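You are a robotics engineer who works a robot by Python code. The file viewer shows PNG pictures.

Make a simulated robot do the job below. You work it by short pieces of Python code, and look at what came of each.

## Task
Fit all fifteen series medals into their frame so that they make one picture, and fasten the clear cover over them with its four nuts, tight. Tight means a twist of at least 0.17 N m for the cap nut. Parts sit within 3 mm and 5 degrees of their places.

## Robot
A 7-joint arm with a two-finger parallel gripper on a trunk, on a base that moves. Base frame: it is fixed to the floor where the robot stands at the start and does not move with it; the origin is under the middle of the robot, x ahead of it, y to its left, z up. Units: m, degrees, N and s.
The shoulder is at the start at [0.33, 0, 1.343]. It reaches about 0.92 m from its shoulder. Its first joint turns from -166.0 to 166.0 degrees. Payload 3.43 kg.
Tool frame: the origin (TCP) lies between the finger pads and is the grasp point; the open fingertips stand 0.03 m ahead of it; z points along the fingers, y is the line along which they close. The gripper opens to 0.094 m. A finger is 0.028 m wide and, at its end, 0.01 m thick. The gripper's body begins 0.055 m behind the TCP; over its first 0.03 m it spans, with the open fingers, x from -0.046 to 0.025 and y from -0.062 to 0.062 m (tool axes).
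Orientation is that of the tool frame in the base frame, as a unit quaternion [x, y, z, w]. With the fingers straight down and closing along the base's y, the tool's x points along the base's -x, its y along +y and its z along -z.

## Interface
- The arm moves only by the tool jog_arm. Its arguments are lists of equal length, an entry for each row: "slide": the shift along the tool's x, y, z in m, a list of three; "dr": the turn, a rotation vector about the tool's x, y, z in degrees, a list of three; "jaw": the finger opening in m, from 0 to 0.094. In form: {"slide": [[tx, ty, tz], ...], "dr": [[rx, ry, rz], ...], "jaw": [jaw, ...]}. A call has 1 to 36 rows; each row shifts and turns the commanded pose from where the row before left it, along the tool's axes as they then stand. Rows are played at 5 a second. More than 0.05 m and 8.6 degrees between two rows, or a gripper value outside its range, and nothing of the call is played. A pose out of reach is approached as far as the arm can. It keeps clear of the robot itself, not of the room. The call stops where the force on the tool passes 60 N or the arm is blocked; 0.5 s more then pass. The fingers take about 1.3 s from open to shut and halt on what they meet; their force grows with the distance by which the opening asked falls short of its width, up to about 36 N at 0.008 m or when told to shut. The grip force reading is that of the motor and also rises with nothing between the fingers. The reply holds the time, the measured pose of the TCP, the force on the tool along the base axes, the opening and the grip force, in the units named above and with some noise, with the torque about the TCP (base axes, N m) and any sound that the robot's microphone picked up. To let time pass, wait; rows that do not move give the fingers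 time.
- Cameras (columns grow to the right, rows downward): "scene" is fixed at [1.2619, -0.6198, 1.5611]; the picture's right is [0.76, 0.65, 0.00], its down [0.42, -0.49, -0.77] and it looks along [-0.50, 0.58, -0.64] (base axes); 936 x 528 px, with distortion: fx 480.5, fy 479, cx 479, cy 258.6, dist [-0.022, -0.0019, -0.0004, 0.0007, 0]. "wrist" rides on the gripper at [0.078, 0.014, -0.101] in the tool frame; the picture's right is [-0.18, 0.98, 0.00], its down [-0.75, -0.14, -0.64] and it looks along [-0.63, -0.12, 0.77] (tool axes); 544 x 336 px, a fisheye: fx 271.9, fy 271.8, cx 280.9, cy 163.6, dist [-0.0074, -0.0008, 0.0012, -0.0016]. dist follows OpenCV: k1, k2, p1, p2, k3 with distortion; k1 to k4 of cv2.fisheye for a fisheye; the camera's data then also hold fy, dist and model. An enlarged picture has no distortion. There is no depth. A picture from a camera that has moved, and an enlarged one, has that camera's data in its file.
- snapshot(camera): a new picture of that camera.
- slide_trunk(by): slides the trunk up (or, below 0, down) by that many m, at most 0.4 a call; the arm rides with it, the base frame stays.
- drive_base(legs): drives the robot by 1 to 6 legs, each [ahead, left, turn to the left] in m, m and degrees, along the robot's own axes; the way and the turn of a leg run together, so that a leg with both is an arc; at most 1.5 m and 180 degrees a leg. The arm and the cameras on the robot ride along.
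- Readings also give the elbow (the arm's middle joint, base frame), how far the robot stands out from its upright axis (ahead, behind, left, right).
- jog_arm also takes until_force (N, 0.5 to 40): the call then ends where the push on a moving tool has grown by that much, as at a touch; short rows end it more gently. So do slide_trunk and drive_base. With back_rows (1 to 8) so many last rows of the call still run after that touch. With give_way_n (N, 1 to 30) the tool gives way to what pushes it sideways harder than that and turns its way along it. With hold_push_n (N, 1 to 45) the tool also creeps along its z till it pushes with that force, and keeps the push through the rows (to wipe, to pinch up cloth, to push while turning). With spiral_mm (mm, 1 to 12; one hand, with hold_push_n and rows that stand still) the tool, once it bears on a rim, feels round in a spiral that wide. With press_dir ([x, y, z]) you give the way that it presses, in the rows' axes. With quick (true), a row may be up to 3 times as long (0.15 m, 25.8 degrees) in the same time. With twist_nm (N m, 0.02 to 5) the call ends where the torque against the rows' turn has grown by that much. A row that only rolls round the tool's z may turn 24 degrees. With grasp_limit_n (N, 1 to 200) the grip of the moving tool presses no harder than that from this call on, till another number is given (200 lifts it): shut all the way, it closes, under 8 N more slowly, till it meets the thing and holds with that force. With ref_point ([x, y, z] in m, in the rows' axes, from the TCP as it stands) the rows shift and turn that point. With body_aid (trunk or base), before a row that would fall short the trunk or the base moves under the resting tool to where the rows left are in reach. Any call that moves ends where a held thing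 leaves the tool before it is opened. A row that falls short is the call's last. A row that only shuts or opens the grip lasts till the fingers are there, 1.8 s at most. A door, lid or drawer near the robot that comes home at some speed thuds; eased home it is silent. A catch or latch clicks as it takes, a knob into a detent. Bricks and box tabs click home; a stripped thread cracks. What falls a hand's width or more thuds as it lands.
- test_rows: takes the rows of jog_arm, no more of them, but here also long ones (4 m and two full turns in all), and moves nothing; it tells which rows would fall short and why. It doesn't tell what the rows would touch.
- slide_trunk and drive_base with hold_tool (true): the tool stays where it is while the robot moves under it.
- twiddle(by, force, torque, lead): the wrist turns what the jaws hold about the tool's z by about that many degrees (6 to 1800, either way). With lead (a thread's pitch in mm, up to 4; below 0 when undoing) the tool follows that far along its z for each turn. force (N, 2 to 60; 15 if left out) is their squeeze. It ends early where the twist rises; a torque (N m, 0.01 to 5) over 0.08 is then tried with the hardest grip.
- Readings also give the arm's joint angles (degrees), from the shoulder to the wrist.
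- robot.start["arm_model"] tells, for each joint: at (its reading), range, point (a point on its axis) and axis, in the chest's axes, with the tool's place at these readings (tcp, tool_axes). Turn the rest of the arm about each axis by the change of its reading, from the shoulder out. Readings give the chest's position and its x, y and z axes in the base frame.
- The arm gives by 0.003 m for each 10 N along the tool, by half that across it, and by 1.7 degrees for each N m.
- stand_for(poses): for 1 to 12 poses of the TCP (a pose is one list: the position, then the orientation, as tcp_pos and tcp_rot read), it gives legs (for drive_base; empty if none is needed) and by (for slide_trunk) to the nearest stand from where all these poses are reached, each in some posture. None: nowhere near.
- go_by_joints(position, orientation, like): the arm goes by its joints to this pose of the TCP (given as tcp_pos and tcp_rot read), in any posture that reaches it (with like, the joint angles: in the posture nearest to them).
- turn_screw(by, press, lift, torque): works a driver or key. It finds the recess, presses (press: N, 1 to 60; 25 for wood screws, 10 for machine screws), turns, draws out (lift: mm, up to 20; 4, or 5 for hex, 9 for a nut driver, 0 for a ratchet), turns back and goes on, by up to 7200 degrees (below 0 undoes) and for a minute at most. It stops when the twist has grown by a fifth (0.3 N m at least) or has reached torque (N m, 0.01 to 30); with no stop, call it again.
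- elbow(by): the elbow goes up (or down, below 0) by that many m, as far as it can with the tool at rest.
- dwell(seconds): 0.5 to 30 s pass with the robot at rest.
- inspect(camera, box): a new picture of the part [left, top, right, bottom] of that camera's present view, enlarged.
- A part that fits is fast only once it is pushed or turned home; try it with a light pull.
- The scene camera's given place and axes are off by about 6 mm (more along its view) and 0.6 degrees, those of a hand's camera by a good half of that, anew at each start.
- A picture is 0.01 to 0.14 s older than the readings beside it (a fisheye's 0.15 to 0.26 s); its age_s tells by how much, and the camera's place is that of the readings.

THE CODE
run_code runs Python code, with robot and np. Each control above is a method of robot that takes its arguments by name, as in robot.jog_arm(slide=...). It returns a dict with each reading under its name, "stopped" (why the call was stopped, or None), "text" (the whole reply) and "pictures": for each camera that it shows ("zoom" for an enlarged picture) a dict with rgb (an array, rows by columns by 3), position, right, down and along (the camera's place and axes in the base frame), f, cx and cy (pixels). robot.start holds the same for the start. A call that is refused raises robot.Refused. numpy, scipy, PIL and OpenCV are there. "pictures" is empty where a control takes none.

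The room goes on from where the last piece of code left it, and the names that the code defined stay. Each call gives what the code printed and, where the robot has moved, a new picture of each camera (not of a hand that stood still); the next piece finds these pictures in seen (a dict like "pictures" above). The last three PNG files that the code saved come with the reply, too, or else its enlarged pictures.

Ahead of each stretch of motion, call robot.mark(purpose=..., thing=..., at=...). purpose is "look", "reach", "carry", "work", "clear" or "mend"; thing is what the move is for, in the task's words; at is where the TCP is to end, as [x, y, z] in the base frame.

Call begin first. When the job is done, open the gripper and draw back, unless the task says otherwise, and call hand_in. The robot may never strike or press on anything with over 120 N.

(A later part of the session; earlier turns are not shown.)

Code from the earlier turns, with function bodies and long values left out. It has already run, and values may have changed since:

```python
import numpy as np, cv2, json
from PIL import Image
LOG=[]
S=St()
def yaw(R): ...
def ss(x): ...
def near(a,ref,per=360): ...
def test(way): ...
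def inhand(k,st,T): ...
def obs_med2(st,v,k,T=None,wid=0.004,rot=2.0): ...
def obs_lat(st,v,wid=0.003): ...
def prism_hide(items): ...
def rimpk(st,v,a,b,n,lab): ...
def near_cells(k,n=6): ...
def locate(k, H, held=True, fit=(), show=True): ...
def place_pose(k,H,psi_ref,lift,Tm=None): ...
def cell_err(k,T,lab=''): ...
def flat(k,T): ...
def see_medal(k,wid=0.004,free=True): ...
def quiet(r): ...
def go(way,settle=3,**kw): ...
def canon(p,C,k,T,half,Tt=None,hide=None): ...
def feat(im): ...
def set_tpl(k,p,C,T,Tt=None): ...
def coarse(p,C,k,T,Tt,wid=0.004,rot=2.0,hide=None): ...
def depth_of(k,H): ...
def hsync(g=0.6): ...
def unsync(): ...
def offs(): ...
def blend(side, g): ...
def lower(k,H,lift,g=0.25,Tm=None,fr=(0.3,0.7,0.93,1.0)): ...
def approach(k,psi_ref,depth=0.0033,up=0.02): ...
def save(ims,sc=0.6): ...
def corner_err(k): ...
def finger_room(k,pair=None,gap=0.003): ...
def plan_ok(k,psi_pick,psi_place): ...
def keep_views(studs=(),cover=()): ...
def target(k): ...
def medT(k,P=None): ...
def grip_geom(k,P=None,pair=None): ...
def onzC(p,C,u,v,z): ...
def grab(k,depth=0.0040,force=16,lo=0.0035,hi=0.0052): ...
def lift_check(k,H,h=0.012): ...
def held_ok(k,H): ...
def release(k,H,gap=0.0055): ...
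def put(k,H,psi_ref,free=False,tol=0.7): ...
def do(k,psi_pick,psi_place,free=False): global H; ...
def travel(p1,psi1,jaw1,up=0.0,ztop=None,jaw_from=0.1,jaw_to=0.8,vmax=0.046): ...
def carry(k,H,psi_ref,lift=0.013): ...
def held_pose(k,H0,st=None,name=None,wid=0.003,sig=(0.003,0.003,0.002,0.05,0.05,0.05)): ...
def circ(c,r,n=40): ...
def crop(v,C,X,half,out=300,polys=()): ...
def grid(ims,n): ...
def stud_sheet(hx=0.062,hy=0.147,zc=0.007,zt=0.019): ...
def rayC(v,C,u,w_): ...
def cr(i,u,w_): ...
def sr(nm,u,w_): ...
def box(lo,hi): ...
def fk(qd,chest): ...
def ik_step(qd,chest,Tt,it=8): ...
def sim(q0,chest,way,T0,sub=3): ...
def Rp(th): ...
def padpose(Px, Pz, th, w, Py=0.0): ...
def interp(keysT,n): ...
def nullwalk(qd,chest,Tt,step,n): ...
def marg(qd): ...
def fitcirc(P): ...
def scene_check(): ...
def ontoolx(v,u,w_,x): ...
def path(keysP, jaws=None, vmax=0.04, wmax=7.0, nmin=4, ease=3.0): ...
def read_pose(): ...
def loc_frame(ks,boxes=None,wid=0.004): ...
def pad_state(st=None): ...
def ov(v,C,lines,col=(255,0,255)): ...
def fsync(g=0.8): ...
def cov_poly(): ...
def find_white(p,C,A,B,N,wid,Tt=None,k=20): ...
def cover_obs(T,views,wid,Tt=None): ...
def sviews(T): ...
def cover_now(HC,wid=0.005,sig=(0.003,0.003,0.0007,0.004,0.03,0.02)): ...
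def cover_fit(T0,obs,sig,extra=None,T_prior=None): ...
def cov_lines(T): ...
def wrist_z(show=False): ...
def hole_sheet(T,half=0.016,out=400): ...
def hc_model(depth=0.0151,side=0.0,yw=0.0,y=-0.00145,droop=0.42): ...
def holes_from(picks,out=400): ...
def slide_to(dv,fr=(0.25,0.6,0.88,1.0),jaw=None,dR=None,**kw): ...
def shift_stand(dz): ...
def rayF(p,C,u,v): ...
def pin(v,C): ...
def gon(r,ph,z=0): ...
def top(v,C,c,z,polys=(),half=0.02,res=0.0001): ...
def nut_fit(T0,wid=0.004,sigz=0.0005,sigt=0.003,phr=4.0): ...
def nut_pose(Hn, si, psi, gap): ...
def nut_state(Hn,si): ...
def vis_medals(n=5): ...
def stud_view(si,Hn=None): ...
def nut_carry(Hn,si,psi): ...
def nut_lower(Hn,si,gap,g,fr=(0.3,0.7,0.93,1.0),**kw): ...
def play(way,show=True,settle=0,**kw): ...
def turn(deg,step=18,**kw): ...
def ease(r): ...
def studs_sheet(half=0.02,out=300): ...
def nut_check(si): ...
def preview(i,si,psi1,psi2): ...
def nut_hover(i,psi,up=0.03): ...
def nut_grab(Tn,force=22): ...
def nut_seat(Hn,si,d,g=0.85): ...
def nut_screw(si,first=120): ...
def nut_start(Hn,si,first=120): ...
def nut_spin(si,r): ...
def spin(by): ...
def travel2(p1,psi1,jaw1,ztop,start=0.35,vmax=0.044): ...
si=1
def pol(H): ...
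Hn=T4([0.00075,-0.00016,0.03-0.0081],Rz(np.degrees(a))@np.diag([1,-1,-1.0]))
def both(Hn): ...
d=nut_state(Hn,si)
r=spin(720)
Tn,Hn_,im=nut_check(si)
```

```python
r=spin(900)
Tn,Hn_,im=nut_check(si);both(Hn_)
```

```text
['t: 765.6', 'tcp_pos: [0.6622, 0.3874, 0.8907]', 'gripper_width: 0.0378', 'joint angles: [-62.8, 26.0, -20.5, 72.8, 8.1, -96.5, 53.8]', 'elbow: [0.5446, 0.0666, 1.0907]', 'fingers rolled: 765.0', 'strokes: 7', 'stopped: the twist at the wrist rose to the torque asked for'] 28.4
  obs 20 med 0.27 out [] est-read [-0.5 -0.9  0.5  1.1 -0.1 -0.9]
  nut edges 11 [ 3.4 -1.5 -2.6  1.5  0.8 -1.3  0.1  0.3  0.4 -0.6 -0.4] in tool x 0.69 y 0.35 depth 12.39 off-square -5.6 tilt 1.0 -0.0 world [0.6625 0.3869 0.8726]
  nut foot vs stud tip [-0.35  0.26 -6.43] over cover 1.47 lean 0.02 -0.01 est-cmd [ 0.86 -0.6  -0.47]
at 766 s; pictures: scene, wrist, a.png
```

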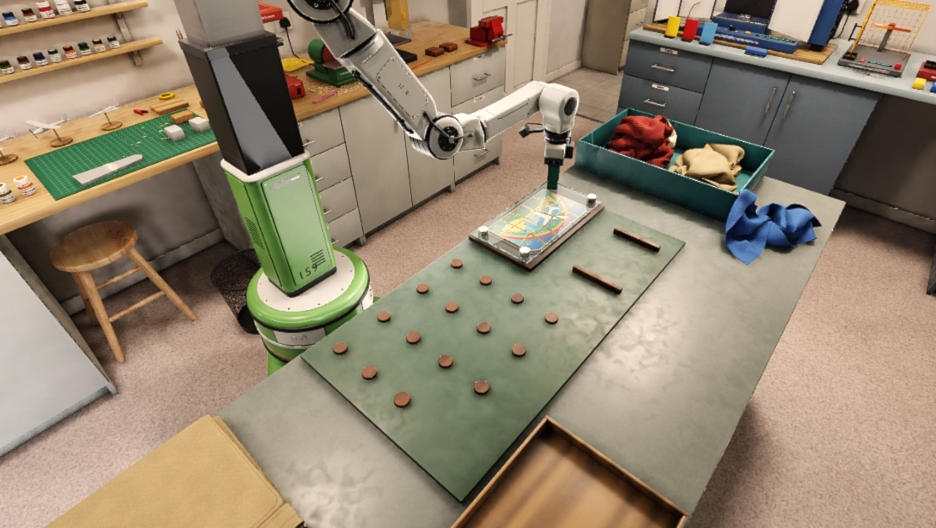

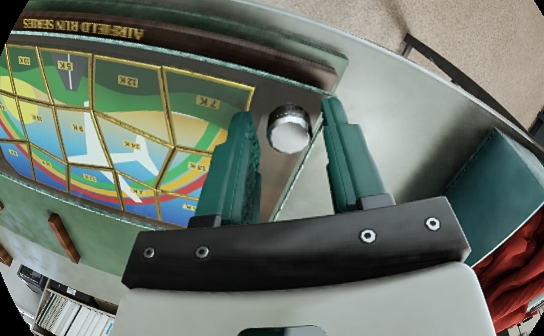

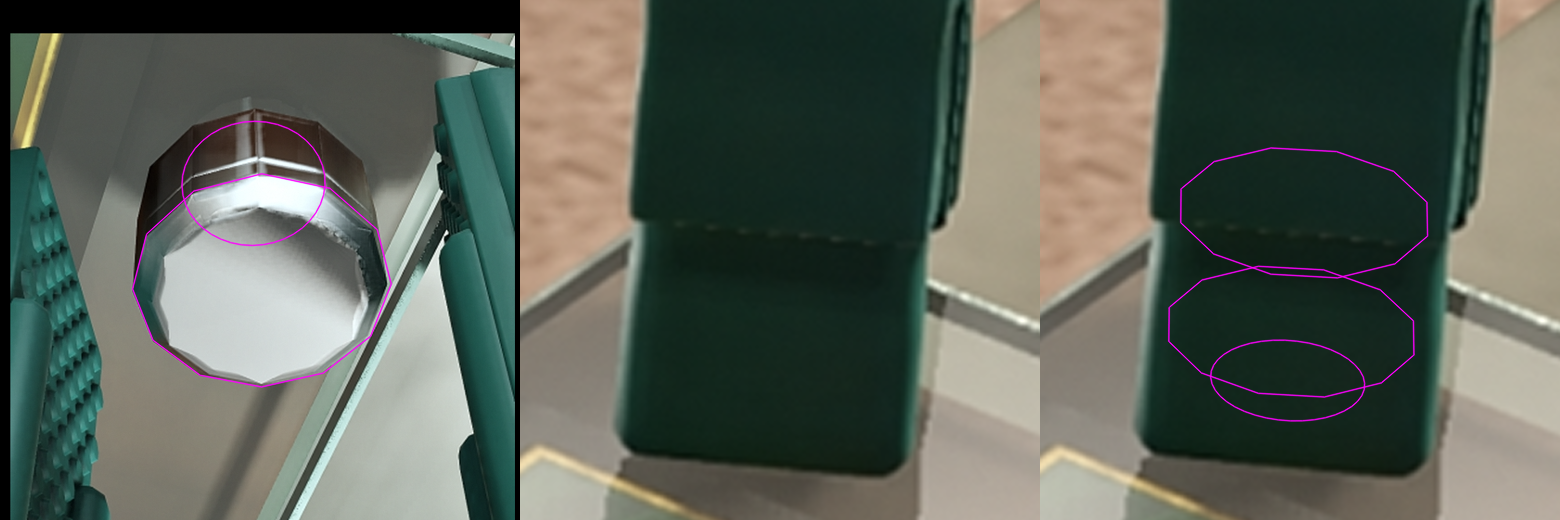

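```python
S.psi=near(yaw(S.mR),28.4)
pend=np.array([0.66,0.33,1.05])
p0=S.p.copy();way=[]
for s in np.linspace(0,1,9)[1:]:
    h=float(ss(s));hx=float(ss((s-0.3)/0.7))
    way.append((np.r_[p0[:2]+(pend[:2]-p0[:2])*hx,p0[2]+(pend[2]-p0[2])*h],S.R,0.038+(0.07-0.038)*float(ss((s-0.3)/0.5))))
tt=test(way);print(tt)
assert 'every row' in tt
robot.mark(purpose='clear',thing='cap nut',at=pend.tolist())
go(way,settle=4)
studs_sheet()
```

```text
every row is in reach
t 768.9 stop None F [-0.31, 0.17, 0.0] w 0.0704 gf 0.2 q7 84.5 q6 -115.2 elbz 1.1399 []
at 769 s; pictures: scene, wrist, 1344_zoom.png, 1345_zoom.png, 1346_zoom.png
```

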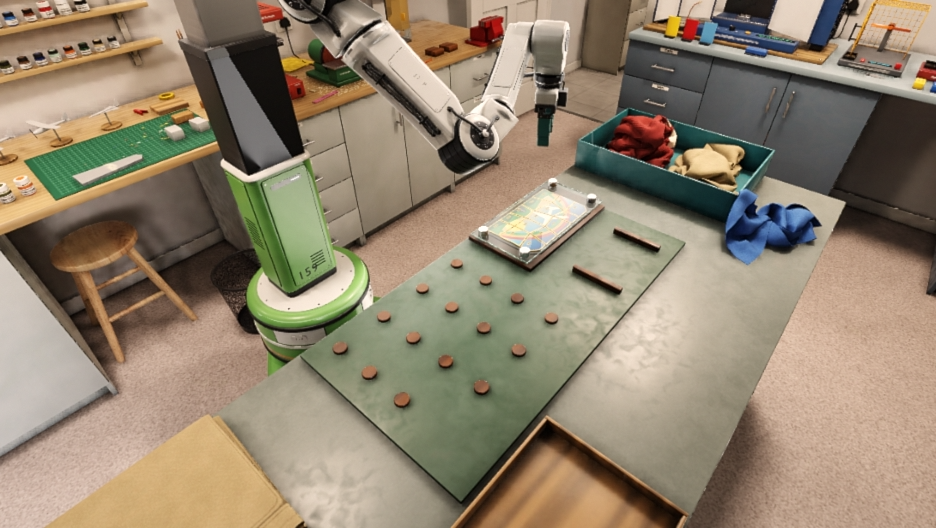

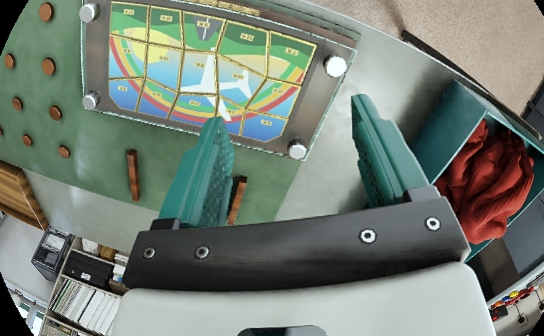

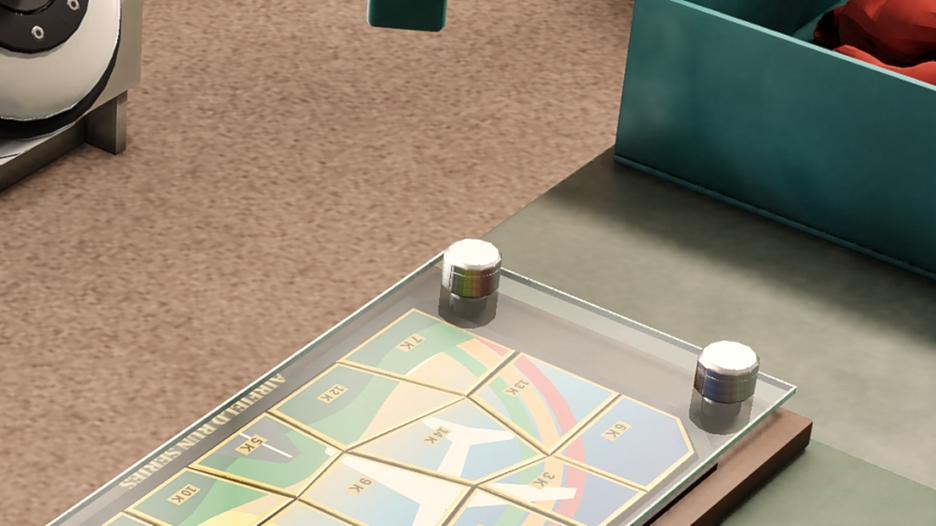

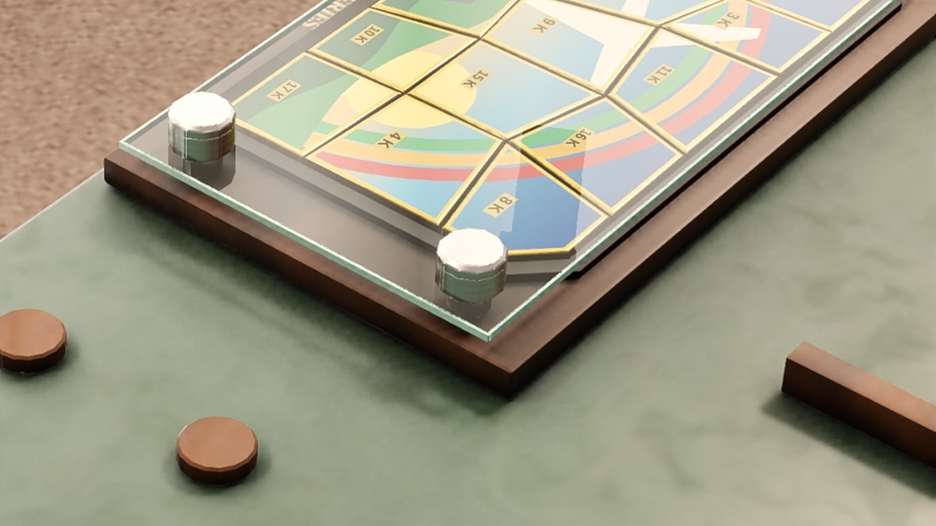

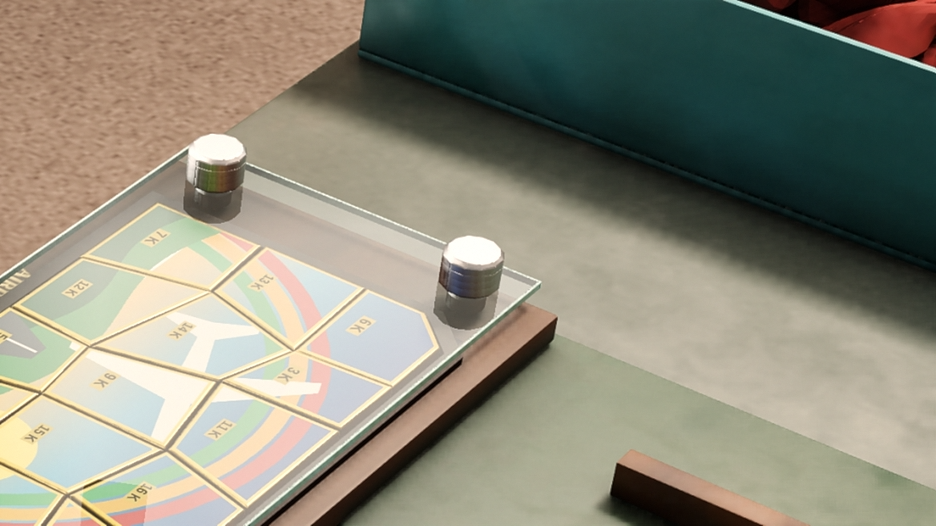

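```python
sh=studs_sheet(0.02,380);Image.fromarray(sh).save('b.png')
res,vs=scene_check()
for k,x in res.items(): print(k,x)
w=robot.inspect(camera='wrist',box=[70,0,370,185])['pictures']['zoom']['rgb'];Image.fromarray(np.ascontiguousarray(w[::-1,::-1])).resize((w.shape[1]*2,w.shape[0]*2),Image.LANCZOS).save('c.png')
print([ (l['t'],k,l[k]) for l in LOG for k in l if 'sound' in k or 'heard' in k])
print([(l['t'],x) for l in LOG for x in l.get('text','').split('\n') if 'crack' in x or 'thud' in x or 'click' in x])
```

```text
3 (4, [0.2, 0.7], 0.1)
15 (3, [0.6, -0.4], -0.2)
8 (4, [0.7, -0.5], 0.2)
4 (3, [0.2, -0.3], -0.5)
10 (4, [0.6, -0.4], 0.0)
16 (4, [0.7, -0.1], -0.2)
13 (3, [0.9, -0.0], -0.3)
11 (3, [0.6, 0.5], -0.1)
9 (3, [0.5, -0.4], 0.2)
6 (5, [0.4, -0.2], -0.1)
14 (2, [0.5, -0.4], 0.2)
17 (4, [0.2, -0.6], -0.1)
12 (2, [1.6, -0.1], -0.4)
7 (4, [0.8, -0.9], -0.2)
5 (4, [1.0, -0.1], -0.1)
[]
[]
at 769 s; pictures: b.png, c.png
```

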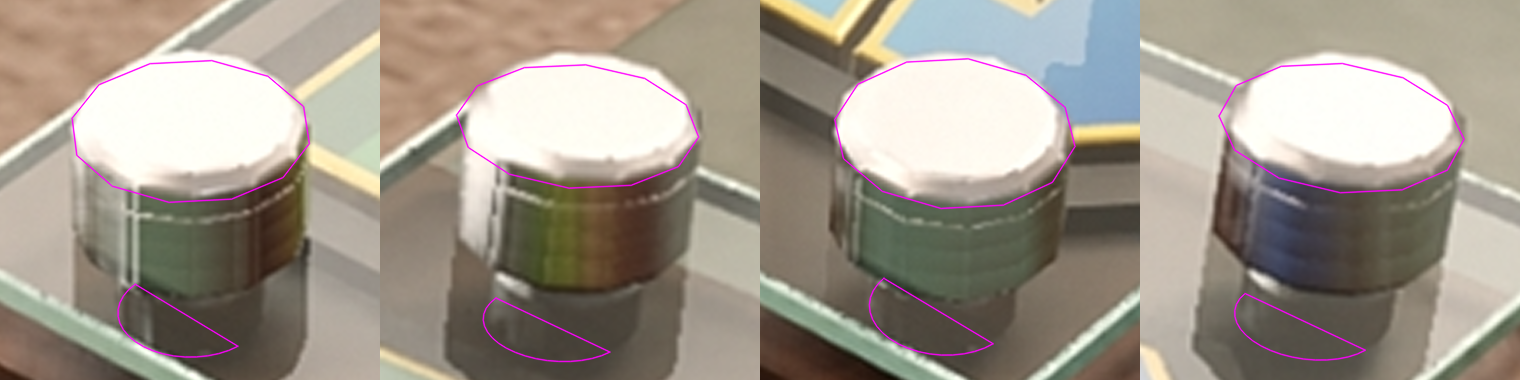

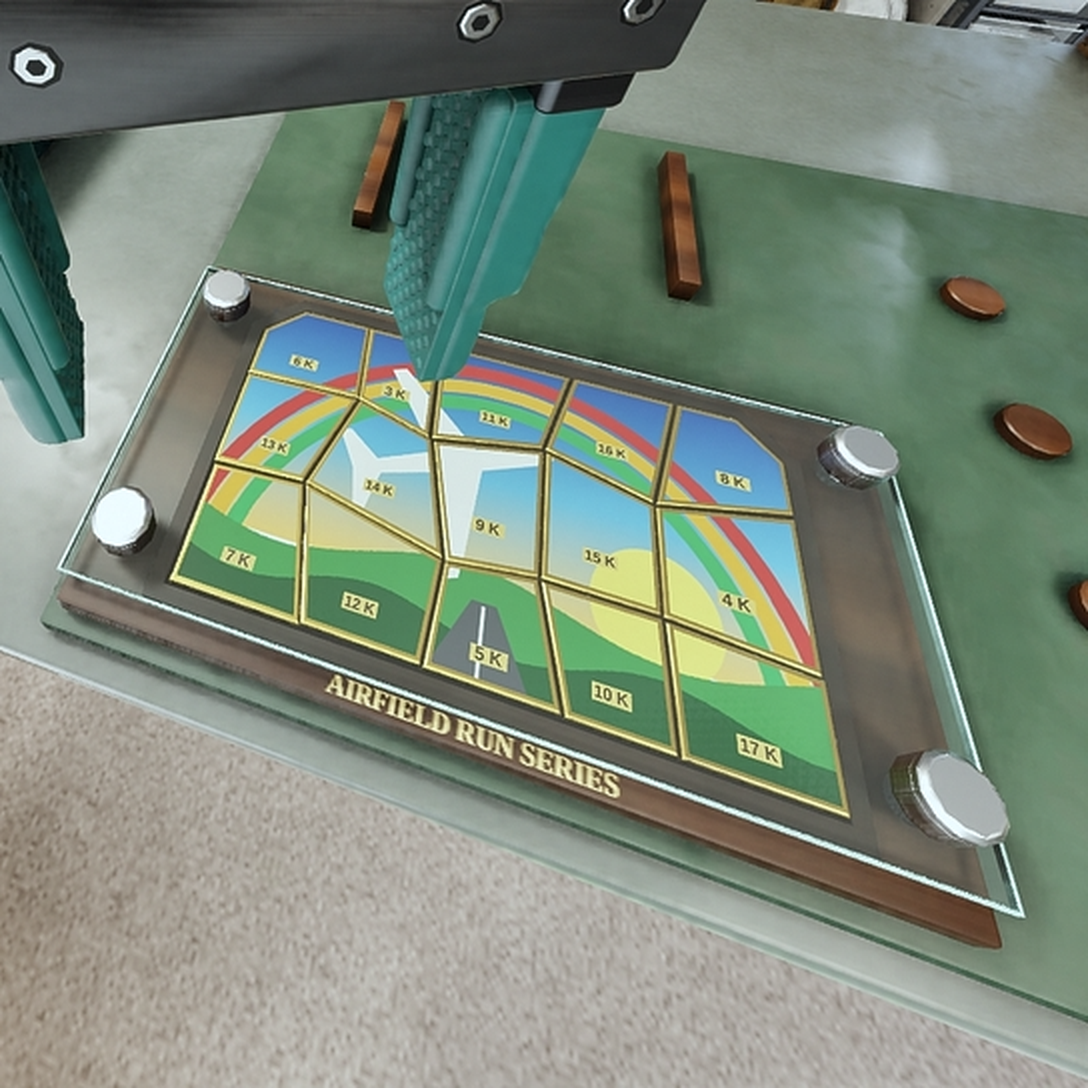

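Request:
hand_in()

```text
Handed in.
```

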